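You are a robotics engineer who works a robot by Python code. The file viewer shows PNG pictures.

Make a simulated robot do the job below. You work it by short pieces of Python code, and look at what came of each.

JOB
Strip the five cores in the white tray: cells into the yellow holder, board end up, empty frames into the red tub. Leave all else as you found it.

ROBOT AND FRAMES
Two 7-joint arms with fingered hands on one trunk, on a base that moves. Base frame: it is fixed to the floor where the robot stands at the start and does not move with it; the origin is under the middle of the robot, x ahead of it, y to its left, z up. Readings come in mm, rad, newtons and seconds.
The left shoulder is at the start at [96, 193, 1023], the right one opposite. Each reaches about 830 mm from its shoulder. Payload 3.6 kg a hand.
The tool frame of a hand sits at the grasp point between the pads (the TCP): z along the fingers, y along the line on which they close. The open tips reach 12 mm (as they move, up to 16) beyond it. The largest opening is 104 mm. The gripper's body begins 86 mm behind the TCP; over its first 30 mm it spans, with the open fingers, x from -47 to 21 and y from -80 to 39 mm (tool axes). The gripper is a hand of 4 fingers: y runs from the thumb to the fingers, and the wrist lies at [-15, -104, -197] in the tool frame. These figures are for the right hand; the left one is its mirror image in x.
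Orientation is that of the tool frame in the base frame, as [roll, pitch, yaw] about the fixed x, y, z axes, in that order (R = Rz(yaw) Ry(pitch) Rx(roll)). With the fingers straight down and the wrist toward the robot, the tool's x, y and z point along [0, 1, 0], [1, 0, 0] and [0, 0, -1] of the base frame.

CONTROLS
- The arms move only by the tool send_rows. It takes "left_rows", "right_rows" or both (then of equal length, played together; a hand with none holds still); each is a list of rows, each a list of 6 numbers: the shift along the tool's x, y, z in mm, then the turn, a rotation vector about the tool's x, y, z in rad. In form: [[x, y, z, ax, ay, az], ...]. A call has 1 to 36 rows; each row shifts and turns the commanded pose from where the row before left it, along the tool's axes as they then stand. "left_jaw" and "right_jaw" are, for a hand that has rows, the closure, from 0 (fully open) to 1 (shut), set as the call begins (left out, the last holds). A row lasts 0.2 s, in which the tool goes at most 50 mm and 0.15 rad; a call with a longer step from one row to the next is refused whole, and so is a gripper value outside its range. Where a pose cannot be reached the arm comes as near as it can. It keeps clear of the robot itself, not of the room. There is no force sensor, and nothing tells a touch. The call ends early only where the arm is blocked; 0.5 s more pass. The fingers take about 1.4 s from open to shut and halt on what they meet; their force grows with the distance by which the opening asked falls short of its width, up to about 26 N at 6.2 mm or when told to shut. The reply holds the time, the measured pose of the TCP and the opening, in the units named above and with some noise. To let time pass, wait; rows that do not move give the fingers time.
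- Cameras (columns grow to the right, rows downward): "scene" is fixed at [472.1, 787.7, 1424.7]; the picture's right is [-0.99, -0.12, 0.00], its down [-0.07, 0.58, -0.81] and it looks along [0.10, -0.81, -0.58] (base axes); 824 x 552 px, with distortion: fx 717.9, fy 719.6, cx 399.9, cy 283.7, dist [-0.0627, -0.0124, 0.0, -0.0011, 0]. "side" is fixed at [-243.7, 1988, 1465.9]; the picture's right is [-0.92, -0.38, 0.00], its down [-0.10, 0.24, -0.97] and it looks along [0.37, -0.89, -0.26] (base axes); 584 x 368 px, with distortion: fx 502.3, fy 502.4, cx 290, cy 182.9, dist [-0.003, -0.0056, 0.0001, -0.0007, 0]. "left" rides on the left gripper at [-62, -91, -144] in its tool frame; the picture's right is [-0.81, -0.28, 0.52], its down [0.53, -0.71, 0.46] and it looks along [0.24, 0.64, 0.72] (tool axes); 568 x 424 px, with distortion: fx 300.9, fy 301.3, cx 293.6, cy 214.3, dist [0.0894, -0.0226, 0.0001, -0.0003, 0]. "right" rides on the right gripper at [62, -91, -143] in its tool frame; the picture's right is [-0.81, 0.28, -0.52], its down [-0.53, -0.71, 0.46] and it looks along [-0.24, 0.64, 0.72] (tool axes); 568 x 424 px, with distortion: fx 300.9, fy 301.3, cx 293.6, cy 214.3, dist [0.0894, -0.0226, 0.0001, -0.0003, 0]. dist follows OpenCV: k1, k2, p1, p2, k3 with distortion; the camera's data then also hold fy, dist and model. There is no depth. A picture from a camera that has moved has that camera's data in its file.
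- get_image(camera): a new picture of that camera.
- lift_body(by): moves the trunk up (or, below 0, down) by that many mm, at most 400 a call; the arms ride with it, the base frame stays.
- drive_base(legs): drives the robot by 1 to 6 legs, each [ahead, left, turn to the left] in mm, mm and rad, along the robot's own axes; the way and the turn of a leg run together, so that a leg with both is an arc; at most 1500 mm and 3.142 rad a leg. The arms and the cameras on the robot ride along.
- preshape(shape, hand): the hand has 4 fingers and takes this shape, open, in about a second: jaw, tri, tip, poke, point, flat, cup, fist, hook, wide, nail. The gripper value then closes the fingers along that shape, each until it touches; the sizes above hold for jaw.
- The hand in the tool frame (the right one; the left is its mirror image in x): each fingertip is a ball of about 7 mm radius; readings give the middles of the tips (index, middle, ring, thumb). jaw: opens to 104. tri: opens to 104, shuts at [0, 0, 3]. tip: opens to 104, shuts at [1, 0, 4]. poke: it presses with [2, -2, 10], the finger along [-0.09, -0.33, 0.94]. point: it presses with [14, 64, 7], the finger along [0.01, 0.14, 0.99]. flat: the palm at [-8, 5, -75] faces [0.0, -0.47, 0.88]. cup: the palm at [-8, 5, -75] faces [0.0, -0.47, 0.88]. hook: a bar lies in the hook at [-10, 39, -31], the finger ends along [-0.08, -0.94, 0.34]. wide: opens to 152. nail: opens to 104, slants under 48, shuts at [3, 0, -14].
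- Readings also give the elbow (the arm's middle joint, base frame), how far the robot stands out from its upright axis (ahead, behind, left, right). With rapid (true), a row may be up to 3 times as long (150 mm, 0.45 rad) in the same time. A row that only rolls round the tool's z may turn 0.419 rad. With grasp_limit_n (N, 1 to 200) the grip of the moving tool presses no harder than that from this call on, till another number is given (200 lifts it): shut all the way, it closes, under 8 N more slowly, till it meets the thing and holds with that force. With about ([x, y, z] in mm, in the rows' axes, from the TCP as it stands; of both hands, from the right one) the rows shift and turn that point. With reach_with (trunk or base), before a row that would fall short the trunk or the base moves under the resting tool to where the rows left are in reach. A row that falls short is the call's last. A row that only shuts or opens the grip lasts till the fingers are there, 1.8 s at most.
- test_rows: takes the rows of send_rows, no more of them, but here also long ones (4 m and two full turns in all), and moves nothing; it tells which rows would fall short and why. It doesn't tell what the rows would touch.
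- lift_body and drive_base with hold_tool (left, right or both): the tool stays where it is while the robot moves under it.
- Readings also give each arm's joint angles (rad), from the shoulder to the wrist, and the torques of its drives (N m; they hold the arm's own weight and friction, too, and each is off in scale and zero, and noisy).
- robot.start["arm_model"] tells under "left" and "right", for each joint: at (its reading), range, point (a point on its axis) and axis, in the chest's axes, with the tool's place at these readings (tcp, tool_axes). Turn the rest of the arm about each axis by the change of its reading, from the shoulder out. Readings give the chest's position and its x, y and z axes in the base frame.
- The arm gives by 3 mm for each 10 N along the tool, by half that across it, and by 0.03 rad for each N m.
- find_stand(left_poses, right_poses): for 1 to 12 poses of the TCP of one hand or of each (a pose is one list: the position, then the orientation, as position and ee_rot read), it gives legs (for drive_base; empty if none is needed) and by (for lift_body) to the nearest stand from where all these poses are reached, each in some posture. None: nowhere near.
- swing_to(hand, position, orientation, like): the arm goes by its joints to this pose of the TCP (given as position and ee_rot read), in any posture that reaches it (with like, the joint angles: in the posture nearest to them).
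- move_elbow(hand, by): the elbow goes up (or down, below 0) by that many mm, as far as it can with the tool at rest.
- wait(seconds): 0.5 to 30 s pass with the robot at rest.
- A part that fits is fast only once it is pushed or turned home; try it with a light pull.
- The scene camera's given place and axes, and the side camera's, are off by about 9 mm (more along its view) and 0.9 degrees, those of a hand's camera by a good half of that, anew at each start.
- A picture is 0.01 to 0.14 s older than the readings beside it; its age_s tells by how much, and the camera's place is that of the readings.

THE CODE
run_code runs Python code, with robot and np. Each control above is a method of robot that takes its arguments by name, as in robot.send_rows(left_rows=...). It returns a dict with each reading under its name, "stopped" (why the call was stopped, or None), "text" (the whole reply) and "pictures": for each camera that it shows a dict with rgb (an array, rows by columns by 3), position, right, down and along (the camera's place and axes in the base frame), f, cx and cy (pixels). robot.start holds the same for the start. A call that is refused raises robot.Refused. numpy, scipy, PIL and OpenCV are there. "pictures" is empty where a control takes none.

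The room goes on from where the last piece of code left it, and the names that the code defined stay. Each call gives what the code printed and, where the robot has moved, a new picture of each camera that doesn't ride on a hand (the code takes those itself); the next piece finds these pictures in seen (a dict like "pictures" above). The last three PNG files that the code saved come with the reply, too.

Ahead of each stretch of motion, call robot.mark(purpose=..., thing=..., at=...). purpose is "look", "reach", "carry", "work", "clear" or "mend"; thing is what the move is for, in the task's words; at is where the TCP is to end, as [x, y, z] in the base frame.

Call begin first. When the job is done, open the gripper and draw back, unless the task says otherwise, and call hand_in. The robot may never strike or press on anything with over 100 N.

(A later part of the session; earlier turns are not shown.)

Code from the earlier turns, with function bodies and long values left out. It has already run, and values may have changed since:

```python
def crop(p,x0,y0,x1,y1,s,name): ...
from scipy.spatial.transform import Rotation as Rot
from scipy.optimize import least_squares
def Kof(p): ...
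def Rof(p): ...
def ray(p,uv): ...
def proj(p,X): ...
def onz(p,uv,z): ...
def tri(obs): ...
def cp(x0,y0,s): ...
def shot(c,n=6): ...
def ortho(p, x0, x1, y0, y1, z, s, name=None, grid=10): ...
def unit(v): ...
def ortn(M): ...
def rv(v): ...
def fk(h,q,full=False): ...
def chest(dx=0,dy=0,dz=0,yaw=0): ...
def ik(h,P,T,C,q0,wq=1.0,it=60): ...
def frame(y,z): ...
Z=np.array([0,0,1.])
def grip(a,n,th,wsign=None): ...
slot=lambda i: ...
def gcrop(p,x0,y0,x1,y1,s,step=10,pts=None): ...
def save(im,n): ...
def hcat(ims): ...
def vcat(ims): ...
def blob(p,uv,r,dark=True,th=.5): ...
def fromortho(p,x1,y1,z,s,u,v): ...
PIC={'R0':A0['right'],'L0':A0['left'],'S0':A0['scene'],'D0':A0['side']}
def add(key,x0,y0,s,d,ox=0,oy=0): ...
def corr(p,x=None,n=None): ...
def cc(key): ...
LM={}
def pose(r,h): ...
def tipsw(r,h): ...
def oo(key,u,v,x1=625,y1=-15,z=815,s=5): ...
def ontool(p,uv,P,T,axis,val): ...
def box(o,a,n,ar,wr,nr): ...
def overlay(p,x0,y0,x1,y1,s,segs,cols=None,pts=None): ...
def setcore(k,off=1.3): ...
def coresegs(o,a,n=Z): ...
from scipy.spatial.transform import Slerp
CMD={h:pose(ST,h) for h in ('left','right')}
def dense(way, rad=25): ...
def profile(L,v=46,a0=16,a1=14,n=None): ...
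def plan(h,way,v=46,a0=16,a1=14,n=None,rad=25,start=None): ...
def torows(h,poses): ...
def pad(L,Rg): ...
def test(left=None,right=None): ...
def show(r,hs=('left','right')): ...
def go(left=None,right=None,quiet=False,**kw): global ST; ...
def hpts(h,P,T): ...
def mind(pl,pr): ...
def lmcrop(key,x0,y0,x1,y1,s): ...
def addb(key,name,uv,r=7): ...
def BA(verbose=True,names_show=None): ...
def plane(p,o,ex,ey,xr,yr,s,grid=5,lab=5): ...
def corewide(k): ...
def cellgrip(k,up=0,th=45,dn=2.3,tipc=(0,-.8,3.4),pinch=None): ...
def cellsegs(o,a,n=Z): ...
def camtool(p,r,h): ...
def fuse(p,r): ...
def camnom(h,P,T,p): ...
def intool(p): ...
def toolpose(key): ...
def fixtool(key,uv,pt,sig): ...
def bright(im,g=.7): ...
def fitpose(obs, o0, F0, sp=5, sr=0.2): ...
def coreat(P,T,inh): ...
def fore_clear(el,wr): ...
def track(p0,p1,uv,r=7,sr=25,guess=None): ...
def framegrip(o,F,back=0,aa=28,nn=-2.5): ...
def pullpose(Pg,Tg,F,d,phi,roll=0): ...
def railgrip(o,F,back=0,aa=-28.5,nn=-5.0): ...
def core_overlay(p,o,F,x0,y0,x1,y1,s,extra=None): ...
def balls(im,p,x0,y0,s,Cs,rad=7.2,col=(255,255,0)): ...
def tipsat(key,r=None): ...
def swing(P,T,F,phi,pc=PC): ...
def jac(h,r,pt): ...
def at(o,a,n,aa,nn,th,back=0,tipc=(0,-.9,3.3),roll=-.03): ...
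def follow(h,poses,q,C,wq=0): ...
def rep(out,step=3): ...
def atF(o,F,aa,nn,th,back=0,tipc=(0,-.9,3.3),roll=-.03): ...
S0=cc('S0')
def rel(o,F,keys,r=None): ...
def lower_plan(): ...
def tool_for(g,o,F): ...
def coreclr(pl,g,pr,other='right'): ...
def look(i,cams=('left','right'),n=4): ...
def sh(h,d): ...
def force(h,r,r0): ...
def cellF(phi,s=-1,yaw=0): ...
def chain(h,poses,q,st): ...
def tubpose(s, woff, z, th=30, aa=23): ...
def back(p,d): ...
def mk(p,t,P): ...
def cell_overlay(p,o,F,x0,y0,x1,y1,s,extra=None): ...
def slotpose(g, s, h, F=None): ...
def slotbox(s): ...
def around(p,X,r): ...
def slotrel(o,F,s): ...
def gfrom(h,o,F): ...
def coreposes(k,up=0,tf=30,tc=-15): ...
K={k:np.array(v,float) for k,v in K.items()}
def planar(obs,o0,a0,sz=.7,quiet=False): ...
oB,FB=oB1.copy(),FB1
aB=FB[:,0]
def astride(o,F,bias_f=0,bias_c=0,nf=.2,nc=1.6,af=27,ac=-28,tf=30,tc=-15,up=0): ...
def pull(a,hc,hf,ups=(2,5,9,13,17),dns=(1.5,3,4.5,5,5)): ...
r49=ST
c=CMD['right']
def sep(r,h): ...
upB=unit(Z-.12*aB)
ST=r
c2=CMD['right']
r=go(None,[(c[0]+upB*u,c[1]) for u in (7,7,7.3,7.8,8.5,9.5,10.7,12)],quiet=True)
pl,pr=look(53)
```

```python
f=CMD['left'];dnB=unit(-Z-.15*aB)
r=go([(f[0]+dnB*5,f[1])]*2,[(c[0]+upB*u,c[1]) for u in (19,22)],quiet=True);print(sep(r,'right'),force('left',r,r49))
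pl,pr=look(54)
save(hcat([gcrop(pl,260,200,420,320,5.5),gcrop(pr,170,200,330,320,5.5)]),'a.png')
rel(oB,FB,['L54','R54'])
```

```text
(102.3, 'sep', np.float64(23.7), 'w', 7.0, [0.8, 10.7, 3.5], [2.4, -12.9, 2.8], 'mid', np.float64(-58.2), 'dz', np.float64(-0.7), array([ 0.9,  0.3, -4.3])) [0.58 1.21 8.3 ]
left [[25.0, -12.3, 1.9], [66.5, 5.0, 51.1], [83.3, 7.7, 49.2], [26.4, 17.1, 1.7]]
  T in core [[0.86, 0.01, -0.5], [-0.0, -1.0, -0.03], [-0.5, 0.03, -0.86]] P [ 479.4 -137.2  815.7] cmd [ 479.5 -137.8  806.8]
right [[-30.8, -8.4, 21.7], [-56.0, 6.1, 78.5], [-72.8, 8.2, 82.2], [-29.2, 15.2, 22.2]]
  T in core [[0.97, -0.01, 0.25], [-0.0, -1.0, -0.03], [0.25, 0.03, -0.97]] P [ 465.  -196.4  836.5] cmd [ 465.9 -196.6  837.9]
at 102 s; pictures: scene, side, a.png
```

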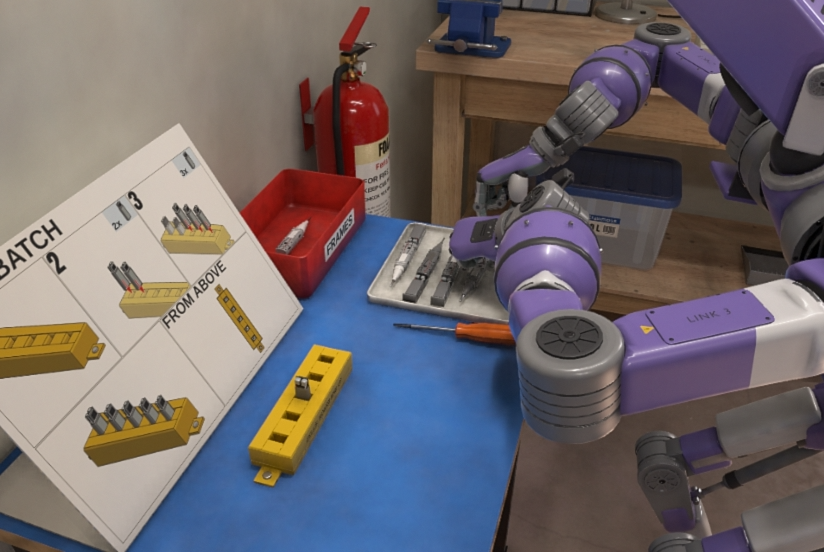

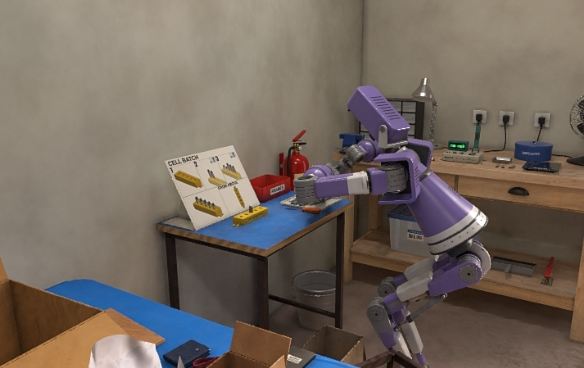

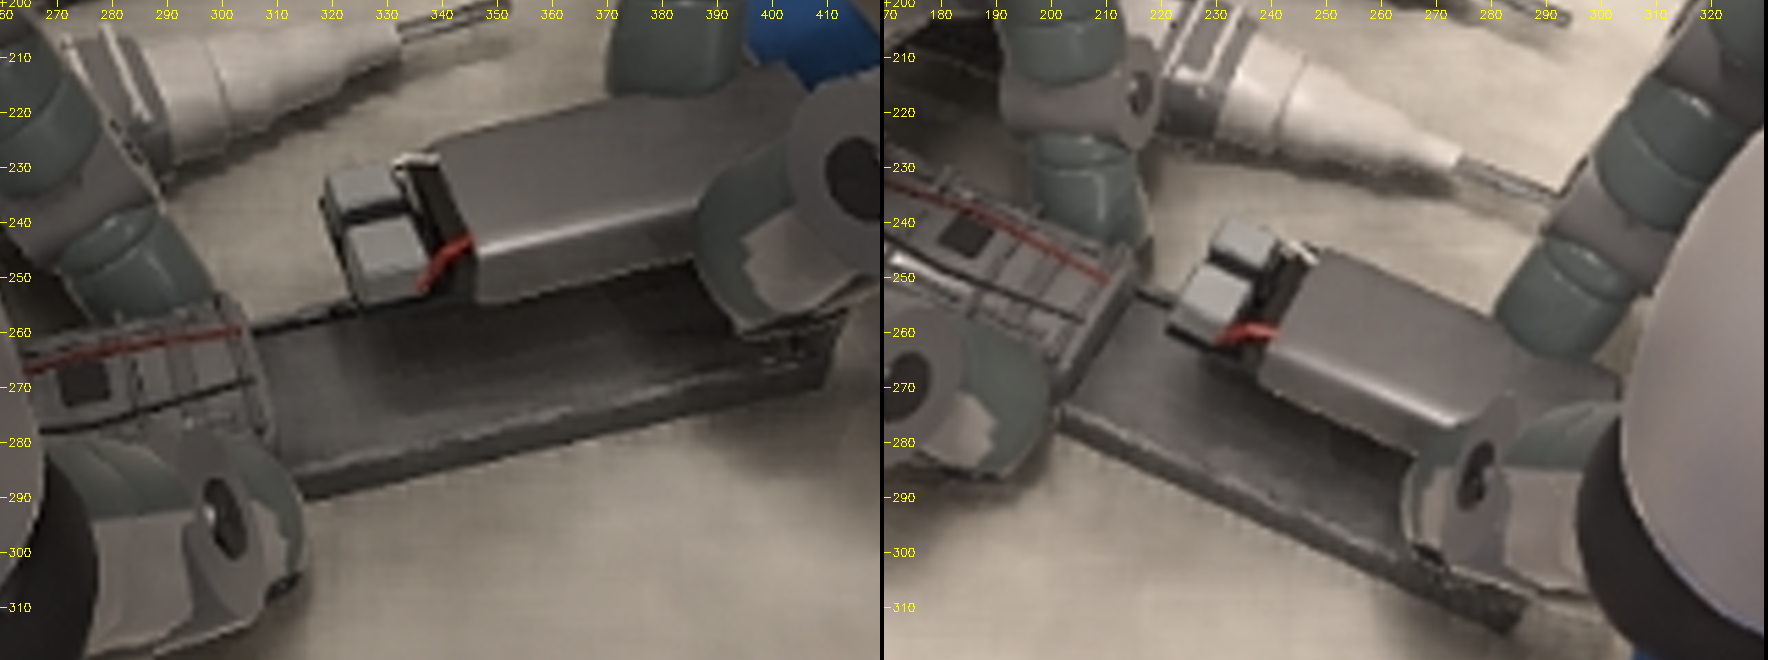

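```python
def px(x0,y0,s,off=0): return lambda X,Y:(x0+(X-off+.5)/s-.5,y0+(Y+.5)/s-.5)
fl=px(260,200,5.5);fr=px(170,200,5.5,884)
obs=[(pl,'cf',fl(387,245)),(pl,'cn',fl(356,185)),(pl,'red',fl(467,242)),(pl,'white',fl(433,160)),(pl,'tm',fl(783,62)),
(pr,'cf',fr(1212,290)),(pr,'cn',fr(1241,239)),(pr,'red',fr(1274,333)),(pr,'white',fr(1311,258))]
def fitK(obs,o0,F0,sp=3,sr=.06): return fitpose([(p,K[m],np.array(u)) for p,m,u in obs],o0,F0,sp,sr)
oc,Fc=fitK(obs,oB+FB@[-1,3,17.5],FB,1.5,.05);print(oc,Fc);rel(oc,Fc,['R54'])
P,T=toolpose('R54');gC=(T.T@(oc-P),T.T@Fc)
C=(np.array(ST['chest position']),ortn(np.array(ST['chest axes']).T))
qL=np.array(ST['left_joint angles']);qR=np.array(ST['right_joint angles'])
for phi in [25,32]:
  for o in [np.array([510,-135,875.]),np.array([535,-110,878.])]:
    F=cellF(phi,1);Rh=tool_for(gC,o,F);Lh=atF(o,F,-6,.4,70)
    a=chain('right',[Rh],qR,CMD['right']);b=chain('left',[back(Lh,30),Lh],qL,CMD['left'])
    Li=atF(LM['s3']+Z*16,cellF(90,1),-6,.4,70);c_=chain('left',[Li],b[0],Lh)
    print(phi,o,mind([Lh],[Rh]),'R',a[0],np.round(a[1:],2),'L',b[0],np.round(b[1:],2),np.round(c_[1:],2))
```

```text
res px [-0.5  0.8  0.4  0.7  0.7 -0.  -0.2 -0.4 -0.1  0.3 -0.1  0.1  0.2 -0.3 -0.1 -0.5  0.5 -0.7] sd [0.24 0.14 0.33] [0.58 1.37 0.41]
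[ 470.93 -166.52  831.89] [[ 0.25 -0.97  0.05]
 [ 0.97  0.25  0.02]
 [-0.03  0.04  1.  ]]
right [[-28.5, -12.5, 1.3], [-56.0, 3.5, 56.7], [-72.9, 5.2, 59.8], [-27.6, 11.2, 0.9]]
  T in core [[0.96, 0.02, 0.29], [0.04, -1.0, -0.06], [0.28, 0.07, -0.96]] P [ 465.  -196.4  836.5] cmd [ 465.9 -196.6  837.9]
25 [ 510. -135.  875.] [-2.] R [ 2.11  1.41 -1.57  2.34  0.9  -0.66  1.65] [  0.     0.05 202.1    0.66] L [ 2.    0.48 -1.41  2.01  0.79 -0.93  1.8 ] [  0.     0.46 172.23   0.92] [  0.     0.51 179.66   0.94]
25 [ 535. -110.  878.] [-2.] R [ 2.11  1.28 -1.54  2.27  0.87 -0.72  1.71] [  0.     0.05 199.35   0.72] L [ 2.02  0.54 -1.4   1.96  0.88 -0.85  1.69] [  0.     0.47 172.55   0.85] [  0.     0.56 187.29   0.87]
32 [ 510. -135.  875.] [-2.] R [ 2.04  1.44 -1.58  2.32  0.83 -0.5   1.74] [  0.     0.04 185.78   0.5 ] L [ 2.07  0.43 -1.43  1.99  0.84 -1.03  1.76] [  0.     0.47 176.21   1.03] [  0.     0.53 193.07   1.05]
32 [ 535. -110.  878.] [-2.] R [ 2.04  1.32 -1.54  2.26  0.78 -0.56  1.81] [  0.     0.05 180.29   0.56] L [ 2.08  0.49 -1.42  1.94  0.92 -0.97  1.66] [  0.     0.48 174.27   0.96] [  0.     0.58 198.66   0.98]
at 102 s; pictures: none, as the robot has not moved
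```

```python
oc2=oc-Fc[:,2]*2.2+Fc[:,1]*.3;gC=(T.T@(oc2-P),T.T@Fc)
oH=np.array([522,-122,875.]);FH=cellF(28,1)
Rh=tool_for(gC,oH,FH);Lh=atF(oH,FH,-6,.4,70,tipc=(0,-2,3.6))
f=CMD['left'];c=CMD['right'];un=(f[0]+[0,.5,8.5],f[1])
pl1=[un,un]+plan('left',[(un[0]+[3,18,38],un[1]),back(Lh,48),back(Lh,27)],start=un,a0=12,a1=10,rad=20)
pr1=[c,c,(c[0]+[1,-2,5],c[1])]+plan('right',[Rh],start=(c[0]+[1,-2,5],c[1]),n=len(pl1)-3)
print(len(pl1),len(pr1),mind(pl1,pr1))
for (P,T),(Q,S) in zip(pr1,pl1): print(P.round(),Q.round())
test(pl1,pr1)
```

```text
8 9 [14. 14. 19. 30. 53. 59. 48. 28. 24.]
[ 466. -197.  838.] [ 479. -137.  815.]
[ 466. -197.  838.] [ 479. -137.  815.]
[ 467. -199.  843.] [ 480. -132.  826.]
[ 472. -194.  845.] [ 482. -122.  848.]
[ 481. -186.  849.] [ 500. -109.  876.]
[ 494. -174.  855.] [517. -99. 898.]
[ 507. -163.  861.] [ 526. -101.  903.]
[ 515. -155.  864.] [ 526. -107.  895.]
9 rows: every row is in reach
left fingertips at the last pose, as now bent (base frame): [[538.0, -113.0, 894.0], [530.0, -62.0, 934.0], [530.0, -45.0, 928.0], [510.0, -108.0, 895.0]]
right fingertips at the last pose, as now bent (base frame): [[530.0, -149.0, 864.0], [505.0, -197.0, 901.0], [500.0, -213.0, 894.0], [506.0, -145.0, 864.0]]
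at 102 s; pictures: scene, side
```

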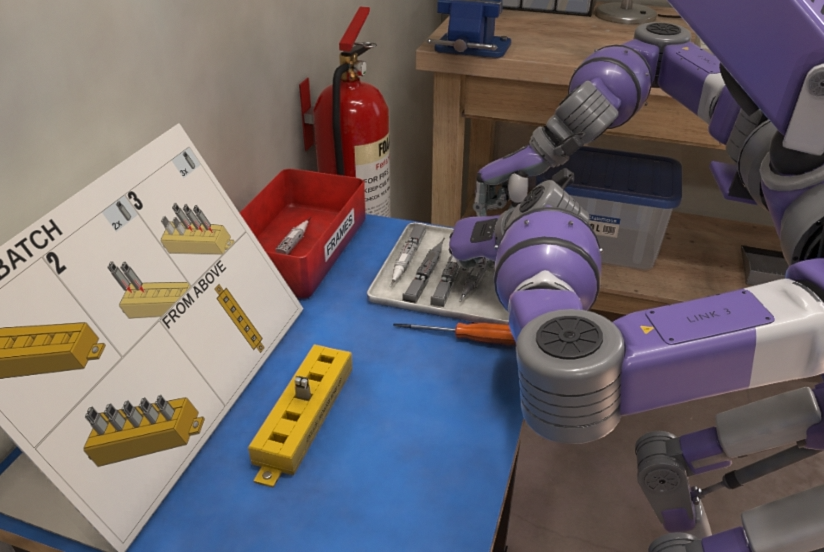

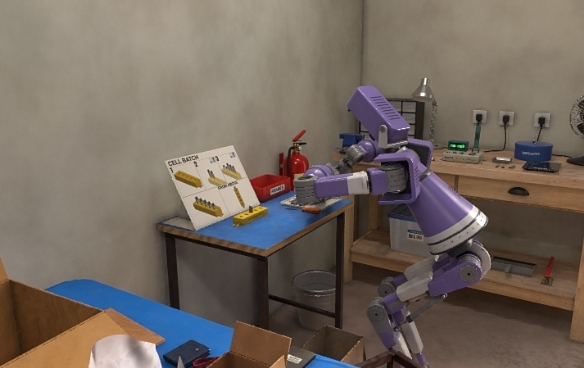

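```python
mk('reach','second cell, taken over by its board end',Lh[0])
r=go([un]+pl1,pr1,left_jaw=.73,grasp_limit_n=12)
pl,pr,ps=look(55,('left','right','scene'))
P,T=toolpose('R55');oh,Fh=P+T@gC[0],T@gC[1]
def cell_overlay(p,o,F,x0,y0,x1,y1,s,extra=None):
    a,n=F[:,0],F[:,2]
    return overlay(p,x0,y0,x1,y1,s,[box(o,a,n,(-37,0),(-7.4,7.4),(-3.8,4.6))],pts=np.array([o+F@K[m] for m in('cf','cn','red','white')]+([] if extra is None else list(extra))))
save(hcat([cell_overlay(pl,oh,Fh,280,220,380,320,8),cell_overlay(pr,oh,Fh,210,210,320,310,8)]),'a.png')
save(hcat([gcrop(pl,280,220,380,320,8),gcrop(pr,210,210,320,310,8)]),'b.png')
rel(oh,Fh,['L55','R55'])
```

```text
left P [ 524.1 -108.1  896.7] err [-1.56 -0.71  1.39] rot err [ 2. -4.  3.] w 26.5 tips [[-1.5, 20.7, 4.1], [8.2, -3.4, -47.8], [25.1, -6.3, -55.2], [-0.4, -21.8, 3.2]] 
   q [2.133, 0.55, -1.45, 2.007, 0.934, -0.906, 1.735] tq [13.13, 0.38, 6.85, 0.95, -0.49, 0.55, 0.1] elbow [376.9, 327.6, 1005.6]
right P [ 519.2 -150.8  865.2] err [ 0.43  0.82 -0.74] rot err [2. 2. 5.] w 10.8 tips [[0.8, 10.7, 3.5], [-9.4, -3.3, -58.5], [-25.4, -3.3, -64.7], [1.3, -13.7, 3.0]] 
   q [2.185, 1.361, -1.672, 2.3, 0.843, -0.6, 1.74] tq [8.13, 0.32, 7.58, 1.16, -0.39, 0.52, 0.1] elbow [188.2, -493.6, 1013.3]
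t 104.7 stopped None chest [80.3, 0.2, 1034.2]
left [[21.5, -21.8, 12.4], [72.9, 3.8, 21.1], [85.6, 6.9, 7.8], [21.6, 20.7, 11.1]]
  T in core [[0.35, 0.03, -0.94], [-0.0, -1.0, -0.03], [-0.94, 0.01, -0.35]] P [ 525.4 -106.   897. ] cmd [ 525.7 -107.4  895.3]
right [[-28.5, -12.8, 3.5], [-56.3, 4.3, 59.0], [-73.4, 4.1, 60.4], [-28.7, 11.6, 2.6]]
  T in core [[0.96, 0.02, 0.29], [0.04, -1.0, -0.06], [0.28, 0.07, -0.96]] P [ 518.5 -151.9  865.4] cmd [ 518.8 -151.6  865.9]
at 105 s; pictures: scene, side, a.png, b.png
```

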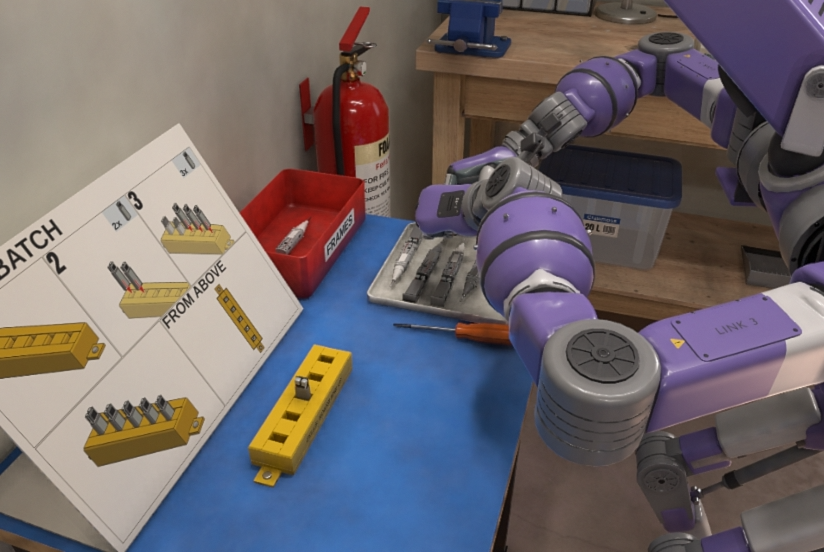

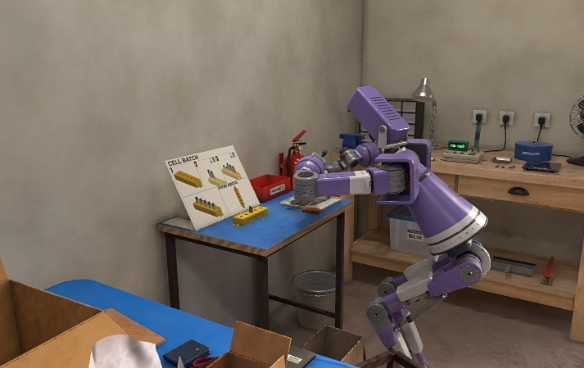

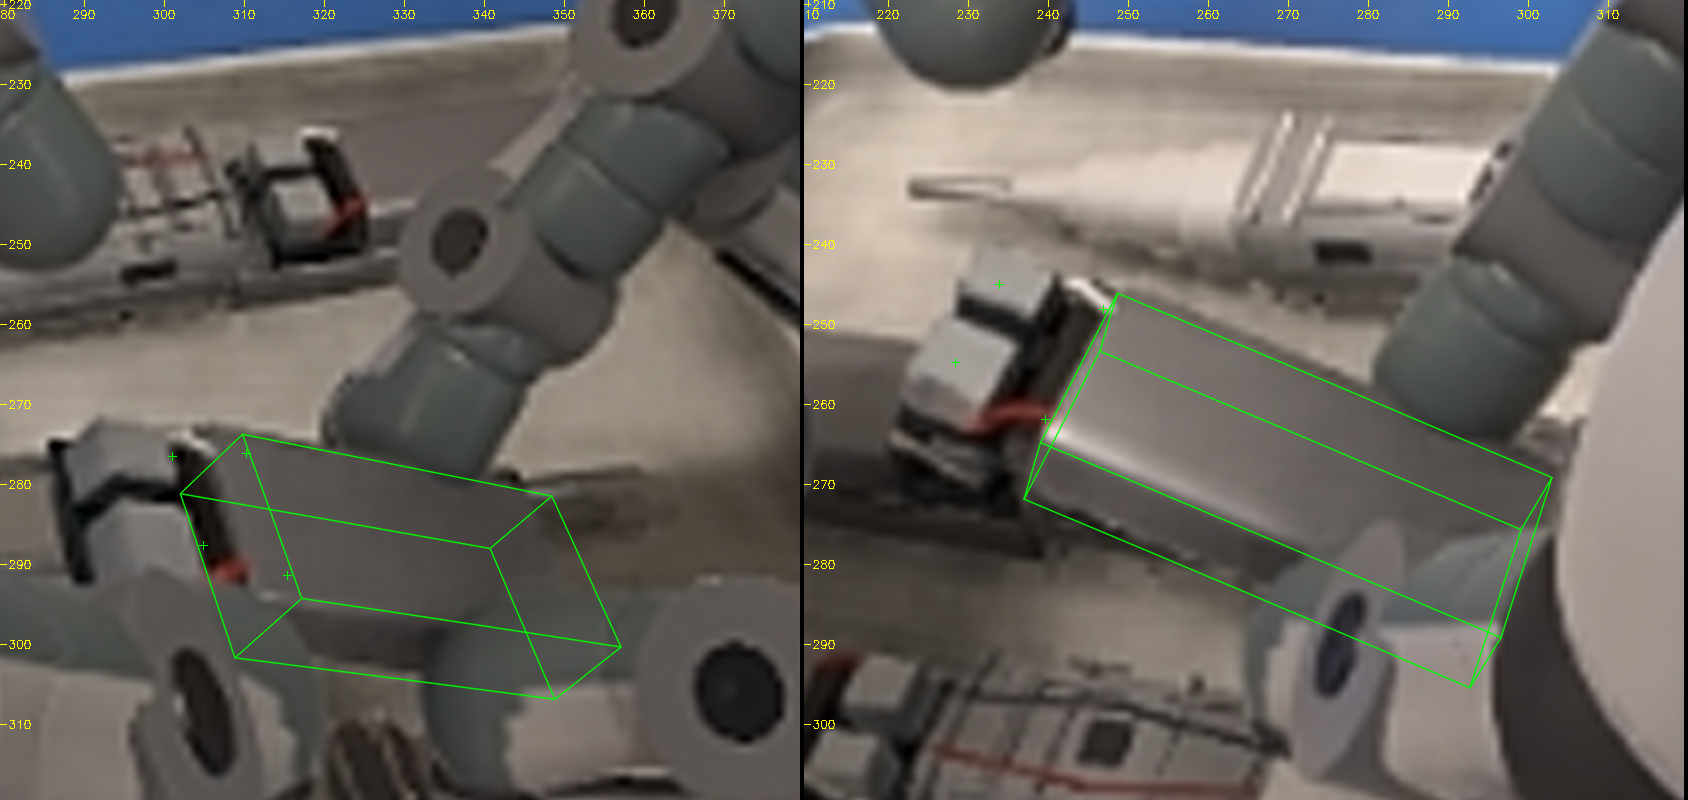

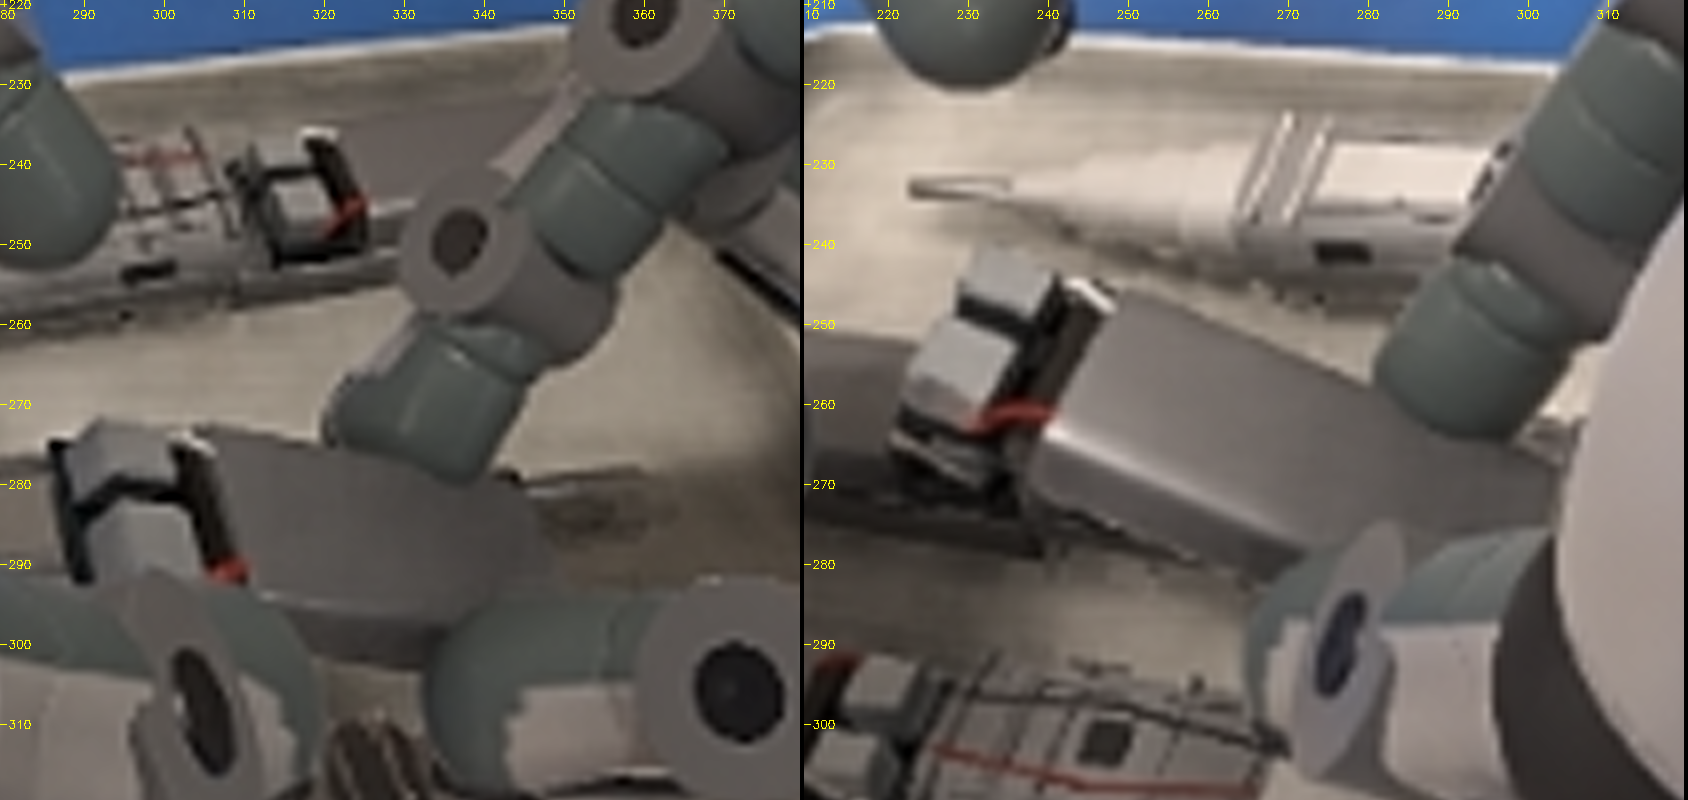

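```python
def fitrel(obs,o0,F0,sp=1.5,sr=.06,sc=1.0,spz=None):
    # obs: (key, model name, uv). Each hand picture gets its own small shift; returns world pose and pose in each hand's tool frame
    keys=sorted({k for k,_,_ in obs});cams={k:(cc(k) if PIC[k]['cam']!='scene' else S0) for k in keys}
    def res(x):
        F=rv(x[3:6])@F0;o=o0+x[:3];out=[]
        for k,m,uv in obs:
            i=keys.index(k);out.append((proj(cams[k],o+F@K[m]-x[6+3*i:9+3*i])[0]-np.array(uv))/.5)
        s_=np.concatenate([np.full(3,sc if PIC[k]['cam']!='scene' else .4) for k in keys])
        return np.r_[np.concatenate(out),x[:3]/sp,x[3:6]/sr,x[6:]/s_]
    s=least_squares(res,np.zeros(6+3*len(keys)),x_scale=[1,1,1,.01,.01,.01]+[1]*(3*len(keys)));x=s.x
    F=rv(x[3:6])@F0;o=o0+x[:3];print('res',np.round(s.fun[:2*len(obs)]*.5,1),'shifts',x[6:].round(1),'moved',(x[:3]@F0).round(1),np.degrees(x[3:6]@F0).round(1))
    g={}
    for i,k in enumerate(keys):
        h=PIC[k]['cam']
        if h=='scene':continue
        P,T=toolpose(k);P=P+x[6+3*i:9+3*i];g[h]=(T.T@(o-P),T.T@F)
        print(h,'tips in thing',((np.array(PIC[k]['rd'][h+'_fingertips'])[[0,3]]-g[h][0])@g[h][1]).round(1).tolist())
    return o,F,g
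def world(h,g): P,T=CMD[h];return P+T@g[0],T@g[1]
fl=px(280,220,8);fr=px(210,210,8,804)
obs=[('L55','cf',fl(160,533)),('L55','cn',fl(133,450)),('L55','red',fl(240,570)),('L55','white',fl(207,447)),('L55','tm',fl(519,486)),
('R55','cf',fr(963,358)),('R55','cn',fr(1008,280)),('R55','red',fr(1050,414)),('R55','white',fr(1108,303))]
o_,F_,g=fitrel(obs,oh,Fh)
gC=g['right'];oL,FL=world('left',g['left'])
tg=atF(oL,FL,-6,.4,70,tipc=(0,-1.7,3.6));print(tg[0]-CMD['left'][0],np.degrees(Rot.from_matrix(tg[1]@CMD['left'][1].T).as_rotvec()))
```

```text
res [-0.1  0.6 -0.2 -0.2  0.5 -0.4 -0.  -0.3 -0.   0.2 -0.   0.  -0.2  0.   0.1 -0.1  0.1  0. ] shifts [-0.7 -1.   0.3 -0.1  0.6  0.3] moved [ 0.5 -1.7 -1.7] [-1.6  1.1 -0. ]
left tips in thing [[19.9, -20.0, 14.6], [19.9, 22.5, 14.6]]
right tips in thing [[-28.5, -11.1, 4.3], [-28.6, 13.3, 4.1]]
[ -0.31 -17.74 -23.63] [-1.7  -1.03 -0.67]
at 105 s; pictures: none, as the robot has not moved
```

```python
r=go(plan('left',[tg],a0=14,a1=7),None)
pl,pr=look(56)
oL2,FL2=world('right',gC)
P,T=toolpose('R56');oh,Fh=P+T@gC[0],T@gC[1]
save(hcat([gcrop(pl,260,210,360,310,8),gcrop(pr,210,210,320,310,8)]),'b.png')
```

```text
left P [ 525.2 -125.9  871.9] err [-0.16 -0.77  0.22] rot err [2. 3. 3.] w 26.5 tips [[-1.5, 20.7, 4.1], [8.2, -3.4, -47.8], [25.1, -6.3, -55.2], [-0.4, -21.8, 3.2]] 
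   q [2.054, 0.508, -1.459, 1.984, 0.817, -0.871, 1.77] tq [13.59, -0.05, 6.76, 1.39, -0.45, 0.63, 0.15] elbow [379.0, 316.0, 981.3]
t 105.5 stopped None chest [80.5, -0.0, 1034.2]
at 106 s; pictures: scene, side, b.png
```

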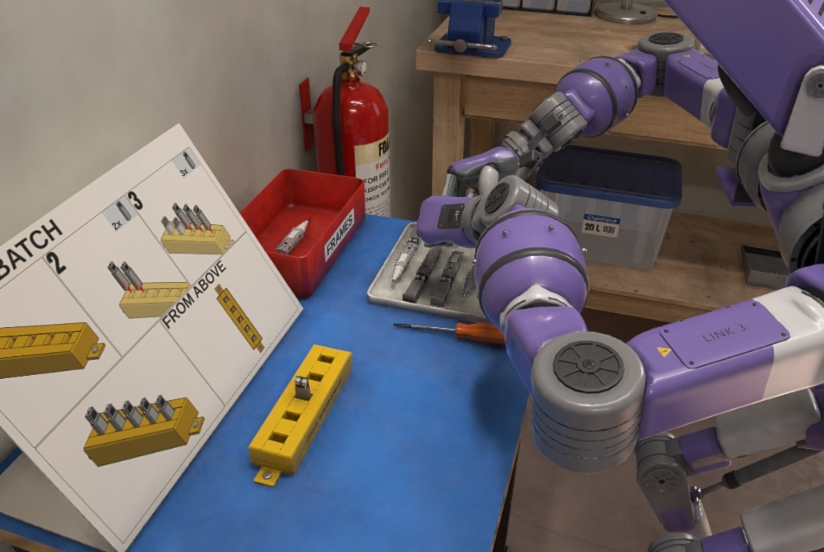

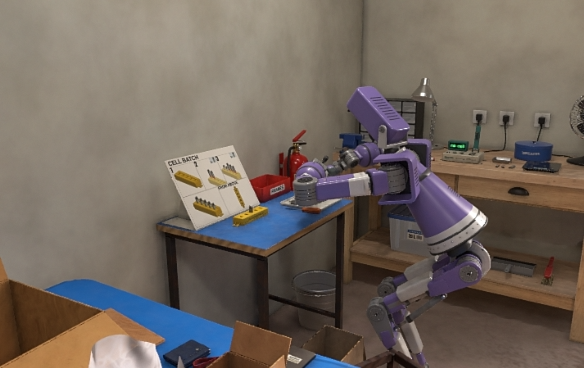

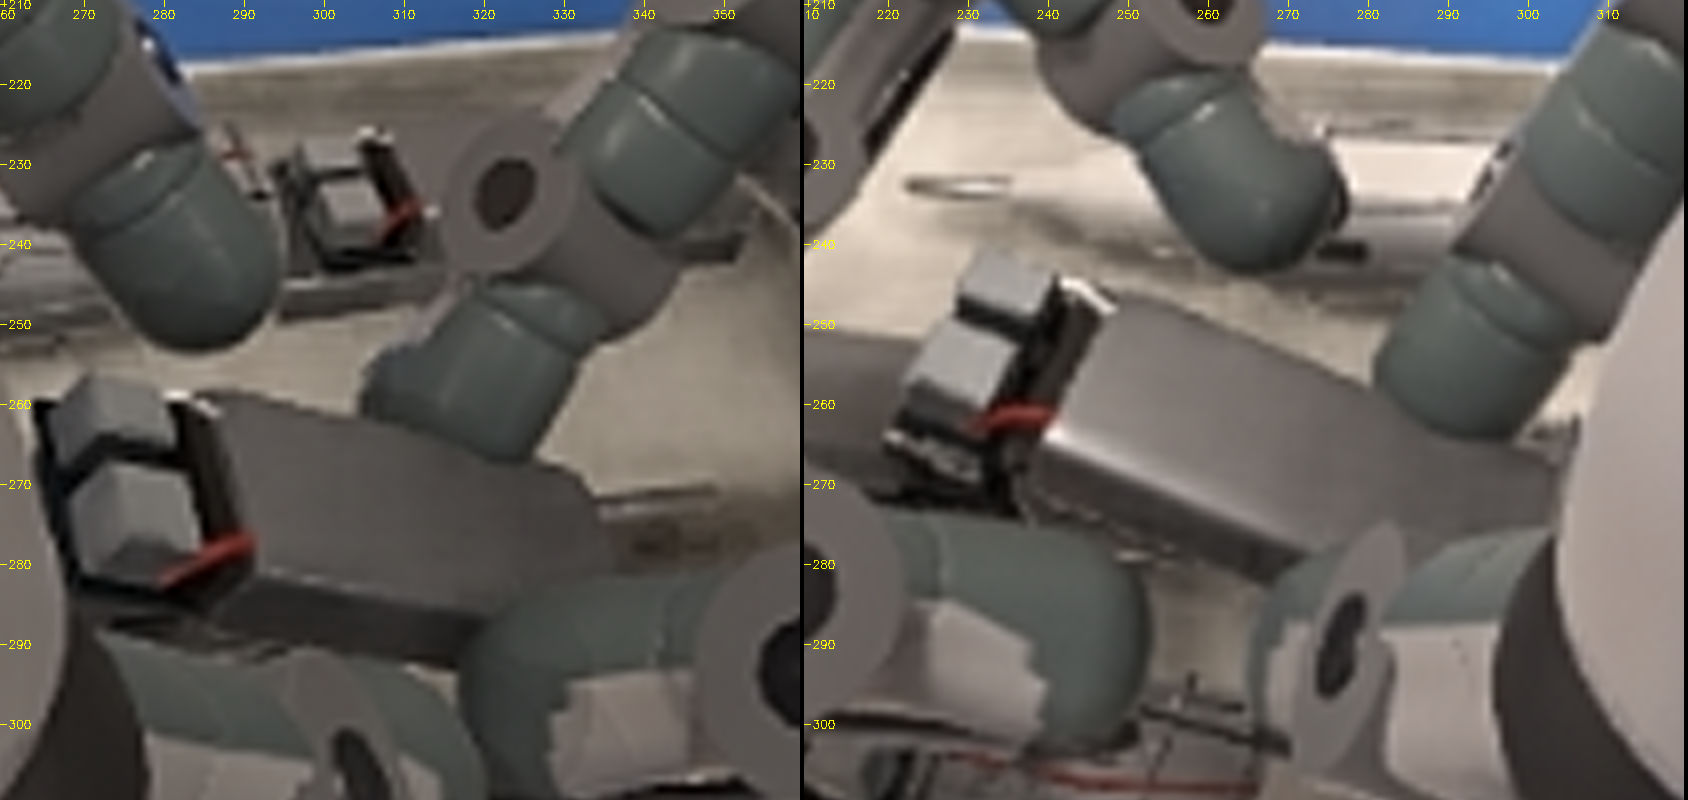

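```python
fl=px(260,210,8);fr=px(210,210,8,804)
obs=[('L56','cf',fl(157,505)),('L56','cn',fl(130,405)),('L56','red',fl(247,543)),('L56','white',fl(212,410)),('L56','tm',fl(570,474)),
('R56','cf',fr(963,360)),('R56','cn',fr(1008,281)),('R56','red',fr(1050,415)),('R56','white',fr(1108,304))]
o_,F_,g=fitrel(obs,oh,Fh,sp=1.2,sr=.03)
```

```text
res [-0.5 -0.1 -0.5  0.3  0.6 -0.2  0.3 -0.3 -0.   0.2  0.   0.  -0.2 -0.   0.2  0.1  0.1 -0.1] shifts [ 0.5  0.2  0.5 -0.3 -0.1 -0.3] moved [-0.3  0.3 -0.2] [-0.8 -0.5  0.5]
left tips in thing [[-6.1, -23.1, 1.4], [-5.8, 19.5, 1.1]]
right tips in thing [[-28.5, -10.9, 4.4], [-28.5, 13.5, 4.5]]
at 106 s; pictures: none, as the robot has not moved
```

```python
tg=sh('left',F_@[0,.6,-.9])
r=go([tg]*3,None,left_jaw=1.0,grasp_limit_n=12)
pl,pr=look(57)
save(hcat([gcrop(pl,260,210,360,310,8),gcrop(pr,210,210,320,310,8)]),'b.png')
oFB=np.array([470.8,-164.6,811.9]);aFB=unit([.235,.972,0]);FFB=np.array([aFB,np.cross(Z,aFB),Z]).T
save(hcat([core_overlay(pl,oFB,FFB,200,290,420,424,4),core_overlay(pr,oFB,FFB,100,280,340,424,4)]),'a.png')
```

```text
left P [ 524.1 -126.   870.4] err [-0.77 -1.37 -0.46] rot err [2. 2. 4.] w 8.3 tips [[-0.1, 11.7, 4.1], [7.5, -4.1, -49.3], [25.5, -7.7, -55.8], [0.6, -14.2, 3.2]] 
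   q [2.051, 0.508, -1.461, 1.986, 0.812, -0.871, 1.772] tq [13.37, -0.38, 6.64, 1.01, -0.52, 0.47, 0.17] elbow [381.8, 320.0, 977.4]
t 106.6 stopped None chest [80.4, 0.1, 1034.2]
at 107 s; pictures: scene, side, b.png, a.png
```

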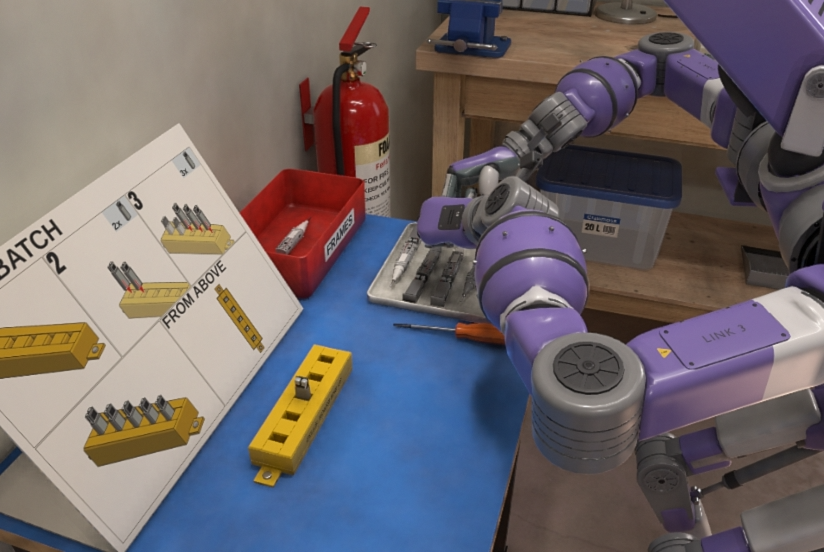

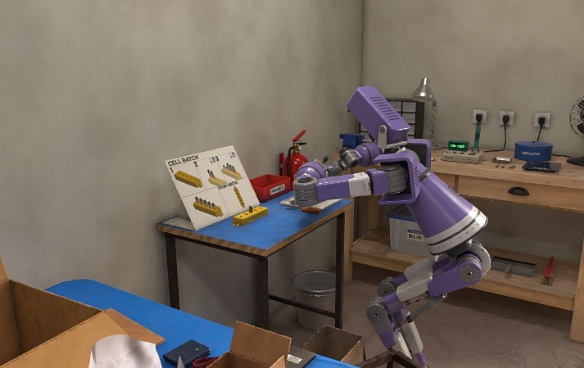

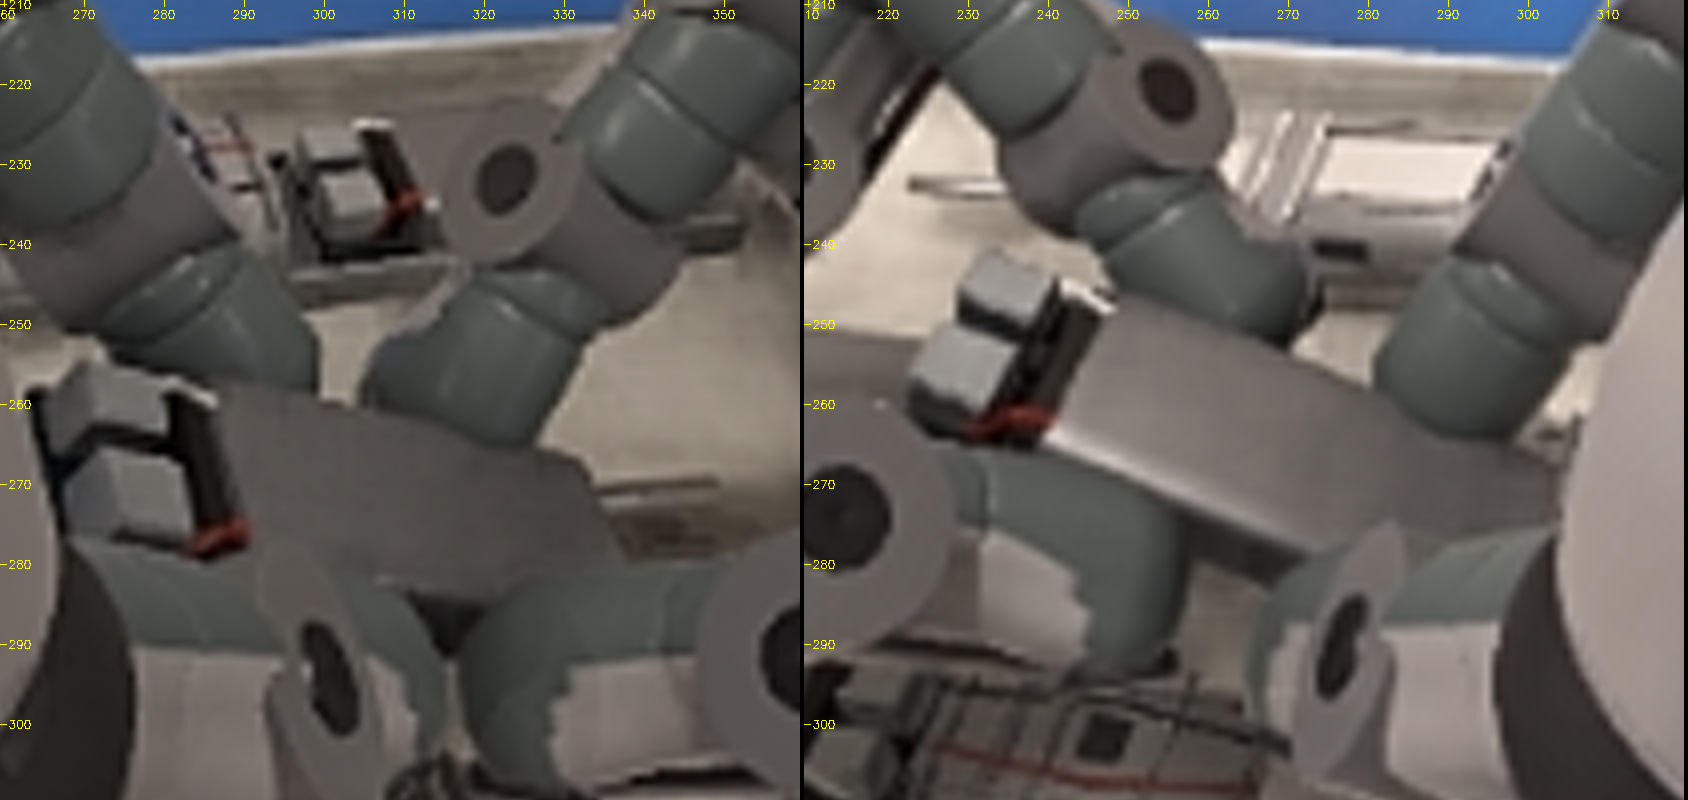

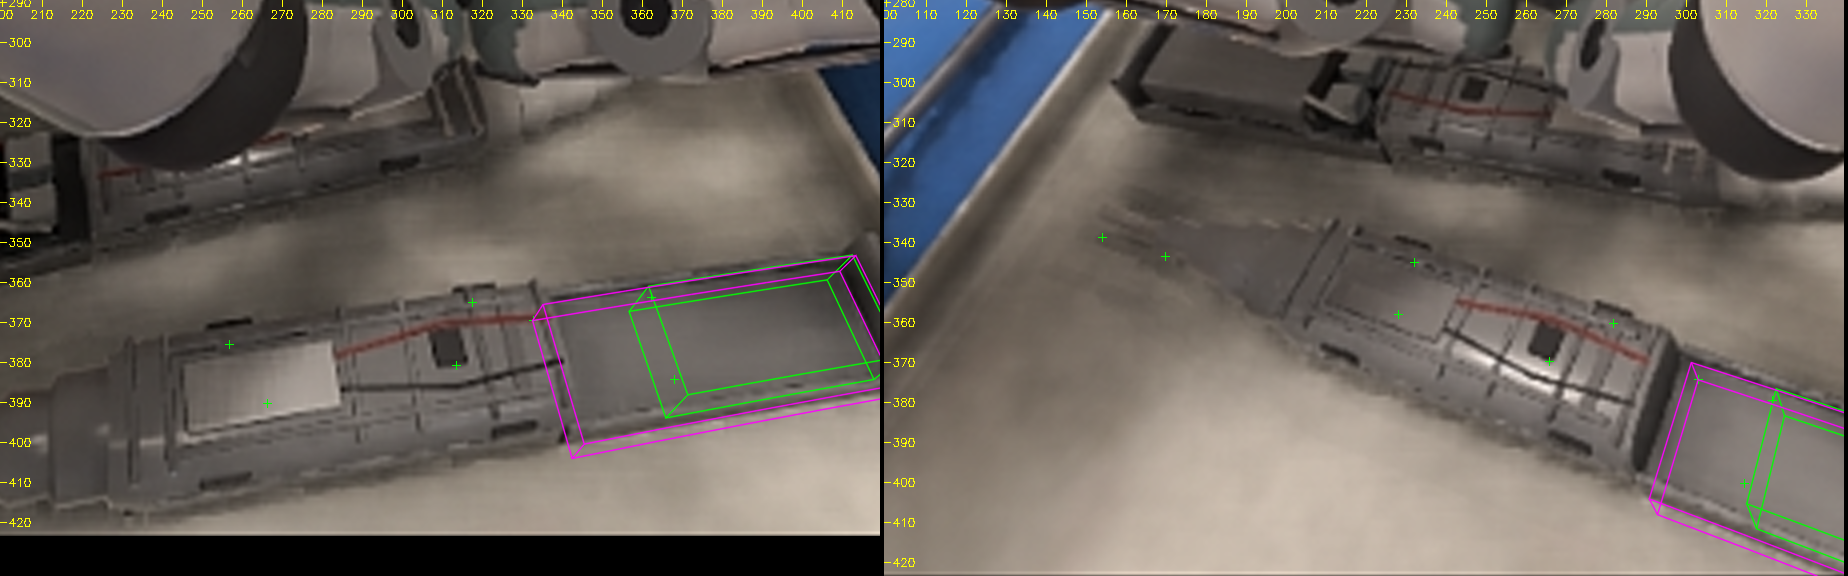

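```python
for i,aa in((1,28.4),(2,66.2)):
    K['p%d'%i]=np.array([aa,9.45,2.4]);K['m%d'%i]=np.array([aa,-9.45,2.4])
fl=px(200,290,4);fr=px(100,280,4,884)
oFB,FFB=planar([(pl,'chip',fl(449,347)),(pl,'lb',fl(261,386)),(pl,'p1',fl(514,431)),(pl,'m1',fl(475,290)),(pl,'p2',fl(225,483)),(pl,'m2',fl(229,324)),
(pr,'chip',fr(1547,340)),(pr,'p1',fr(1568,443)),(pr,'m1',fr(1614,309)),(pr,'p2',fr(1339,353)),(pr,'m2',fr(1412,244))],oFB,aFB,.3)
oC,FC=planar([(pl,'m1',fl(167,215)),(pl,'m2',fl(400,164)),(pr,'chip',fr(1473,88)),(pr,'m1',fr(1429,145)),(pr,'m2',fr(1619,178))],np.array([531,-71,811.9]),unit([-.18,-.98,0]),.3)
fl=px(260,210,8);fr=px(210,210,8,804)
obs=[('L57','cf',fl(153,487)),('L57','cn',fl(126,392)),('L57','red',fl(243,531)),('L57','white',fl(209,398)),('L57','tm',fl(574,459)),
('R57','cf',fr(965,362)),('R57','cn',fr(1009,282)),('R57','red',fr(1050,417)),('R57','white',fr(1108,304))]
o_,F_,g=fitrel(obs,o_,F_,sp=1.2,sr=.03);gL=g['left']
print('C rel B',(oC+FC[:,0]*55-oFB)@FFB)
```

```text
res [ 0.5  1.2 -0.1 -0.4 -3.1  0.  -1.6  0.   3.3 -1.2 -1.   0.4 -0.2  1.6 -1.8 -1.5 -1.   0.3  3.9  1.5  0.6  0.4] o [ 472.2  -164.11  813.42] a [0.26 0.97 0.  ]
res [ 0.  -0.8 -1.5 -0.1  0.2  1.6  0.6  0.2  0.3  0.4] o [531.45 -73.69 812.54] a [-0.17 -0.99  0.  ]
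res [-0.5  0.5 -0.5  0.   0.7 -0.3  0.4 -0.6 -0.2  0.3 -0.1 -0.  -0.3  0.   0.3 -0.   0.2  0.1] shifts [ 0.5  0.3  0.5 -0.4 -0.3 -0.4] moved [-0.1  0.2 -0.2] [-0.5  0.4  0. ]
left tips in thing [[-7.5, -14.3, -1.7], [-6.9, 11.6, -1.6]]
right tips in thing [[-28.5, -10.8, 4.4], [-28.4, 13.6, 4.7]]
C rel B [ 47.83 -39.02  -0.88]
at 107 s; pictures: none, as the robot has not moved
```

```python
FiL=cellF(90,1)
pre=slotpose(gL,'s3',8,FiL);print(pre[0])
oFB[2]=811.9;oFB+=-FFB[:,1]*.7;aFB=FFB[:,0]
def pickpose(o,F,up=0,nn=-.6,aa=45,th=-15,bias=.5):
    a=F[:,0];near=-unit(np.cross(Z,a))*np.sign(np.cross(Z,a)[0]);return at(o+near*bias,a,Z,aa,nn,th,up,tipc=(0,0,3.5))
hov=pickpose(oFB,FFB,22)
L0_=CMD['left'];R0_=CMD['right']
midT=Slerp([0,1],Rot.from_matrix([L0_[1],pre[1]]))
pl1=[L0_]*3+plan('left',[(L0_[0]+[8,35,22],midT(.08).as_matrix()),(pre[0]+[-32,-8,20],midT(.95).as_matrix()),pre],a0=12,a1=9,rad=25)
pr1=[R0_]*3+[back(R0_,5),back(R0_,10)]
pr1+=plan('right',[hov],start=pr1[-1],n=len(pl1)-len(pr1))
print(len(pl1),len(pr1),mind(pl1,pr1))
for (P,T),(Q,S) in zip(pl1,pr1): print(P.round(),(P+T@(gL[0]+gL[1]@[-37,0,0])).round(),Q.round())
test(pl1,pr1)
```

```text
[684.72 229.83 869.54]
16 16 [ -2.  -2.  -2.  11.  36.  68. 109. 150. 174. 186. 200. 214. 224. 230. 232. 234.]
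[ 525. -125.  871.] [ 517. -153.  856.] [ 519. -152.  866.]
[ 525. -125.  871.] [ 517. -153.  856.] [ 519. -152.  866.]
[ 525. -125.  871.] [ 517. -153.  856.] [ 519. -152.  866.]
[ 527. -115.  877.] [ 520. -144.  861.] [ 518. -155.  869.]
[531. -96. 888.] [ 524. -124.  871.] [ 517. -158.  873.]
[542. -65. 893.] [536. -91. 873.] [ 516. -157.  872.]
[558. -25. 892.] [552. -48. 869.] [ 513. -154.  869.]
[573.  16. 892.] [568.  -5. 866.] [ 509. -150.  865.]
[589.  56. 891.] [584.  39. 863.] [ 506. -146.  861.]
[604.  96. 891.] [600.  83. 861.] [ 502. -142.  856.]
[620. 137. 890.] [616. 127. 859.] [ 498. -137.  852.]
[635. 176. 890.] [632. 170. 857.] [ 494. -133.  848.]
[647. 208. 890.] [644. 205. 857.] [ 490. -129.  844.]
[664. 224. 883.] [661. 223. 849.] [ 487. -125.  840.]
[678. 228. 874.] [675. 228. 841.] [ 485. -123.  838.]
[685. 230. 870.] [682. 230. 836.] [ 484. -122.  837.]
16 rows: every row is in reach
left fingertips at the last pose, as now bent (base frame): [[697.0, 228.0, 866.0], [679.0, 221.0, 919.0], [678.0, 235.0, 932.0], [670.0, 232.0, 867.0]]
right fingertips at the last pose, as now bent (base frame): [[494.0, -122.0, 833.0], [472.0, -143.0, 890.0], [467.0, -159.0, 892.0], [470.0, -115.0, 833.0]]
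at 107 s; pictures: scene, side
```

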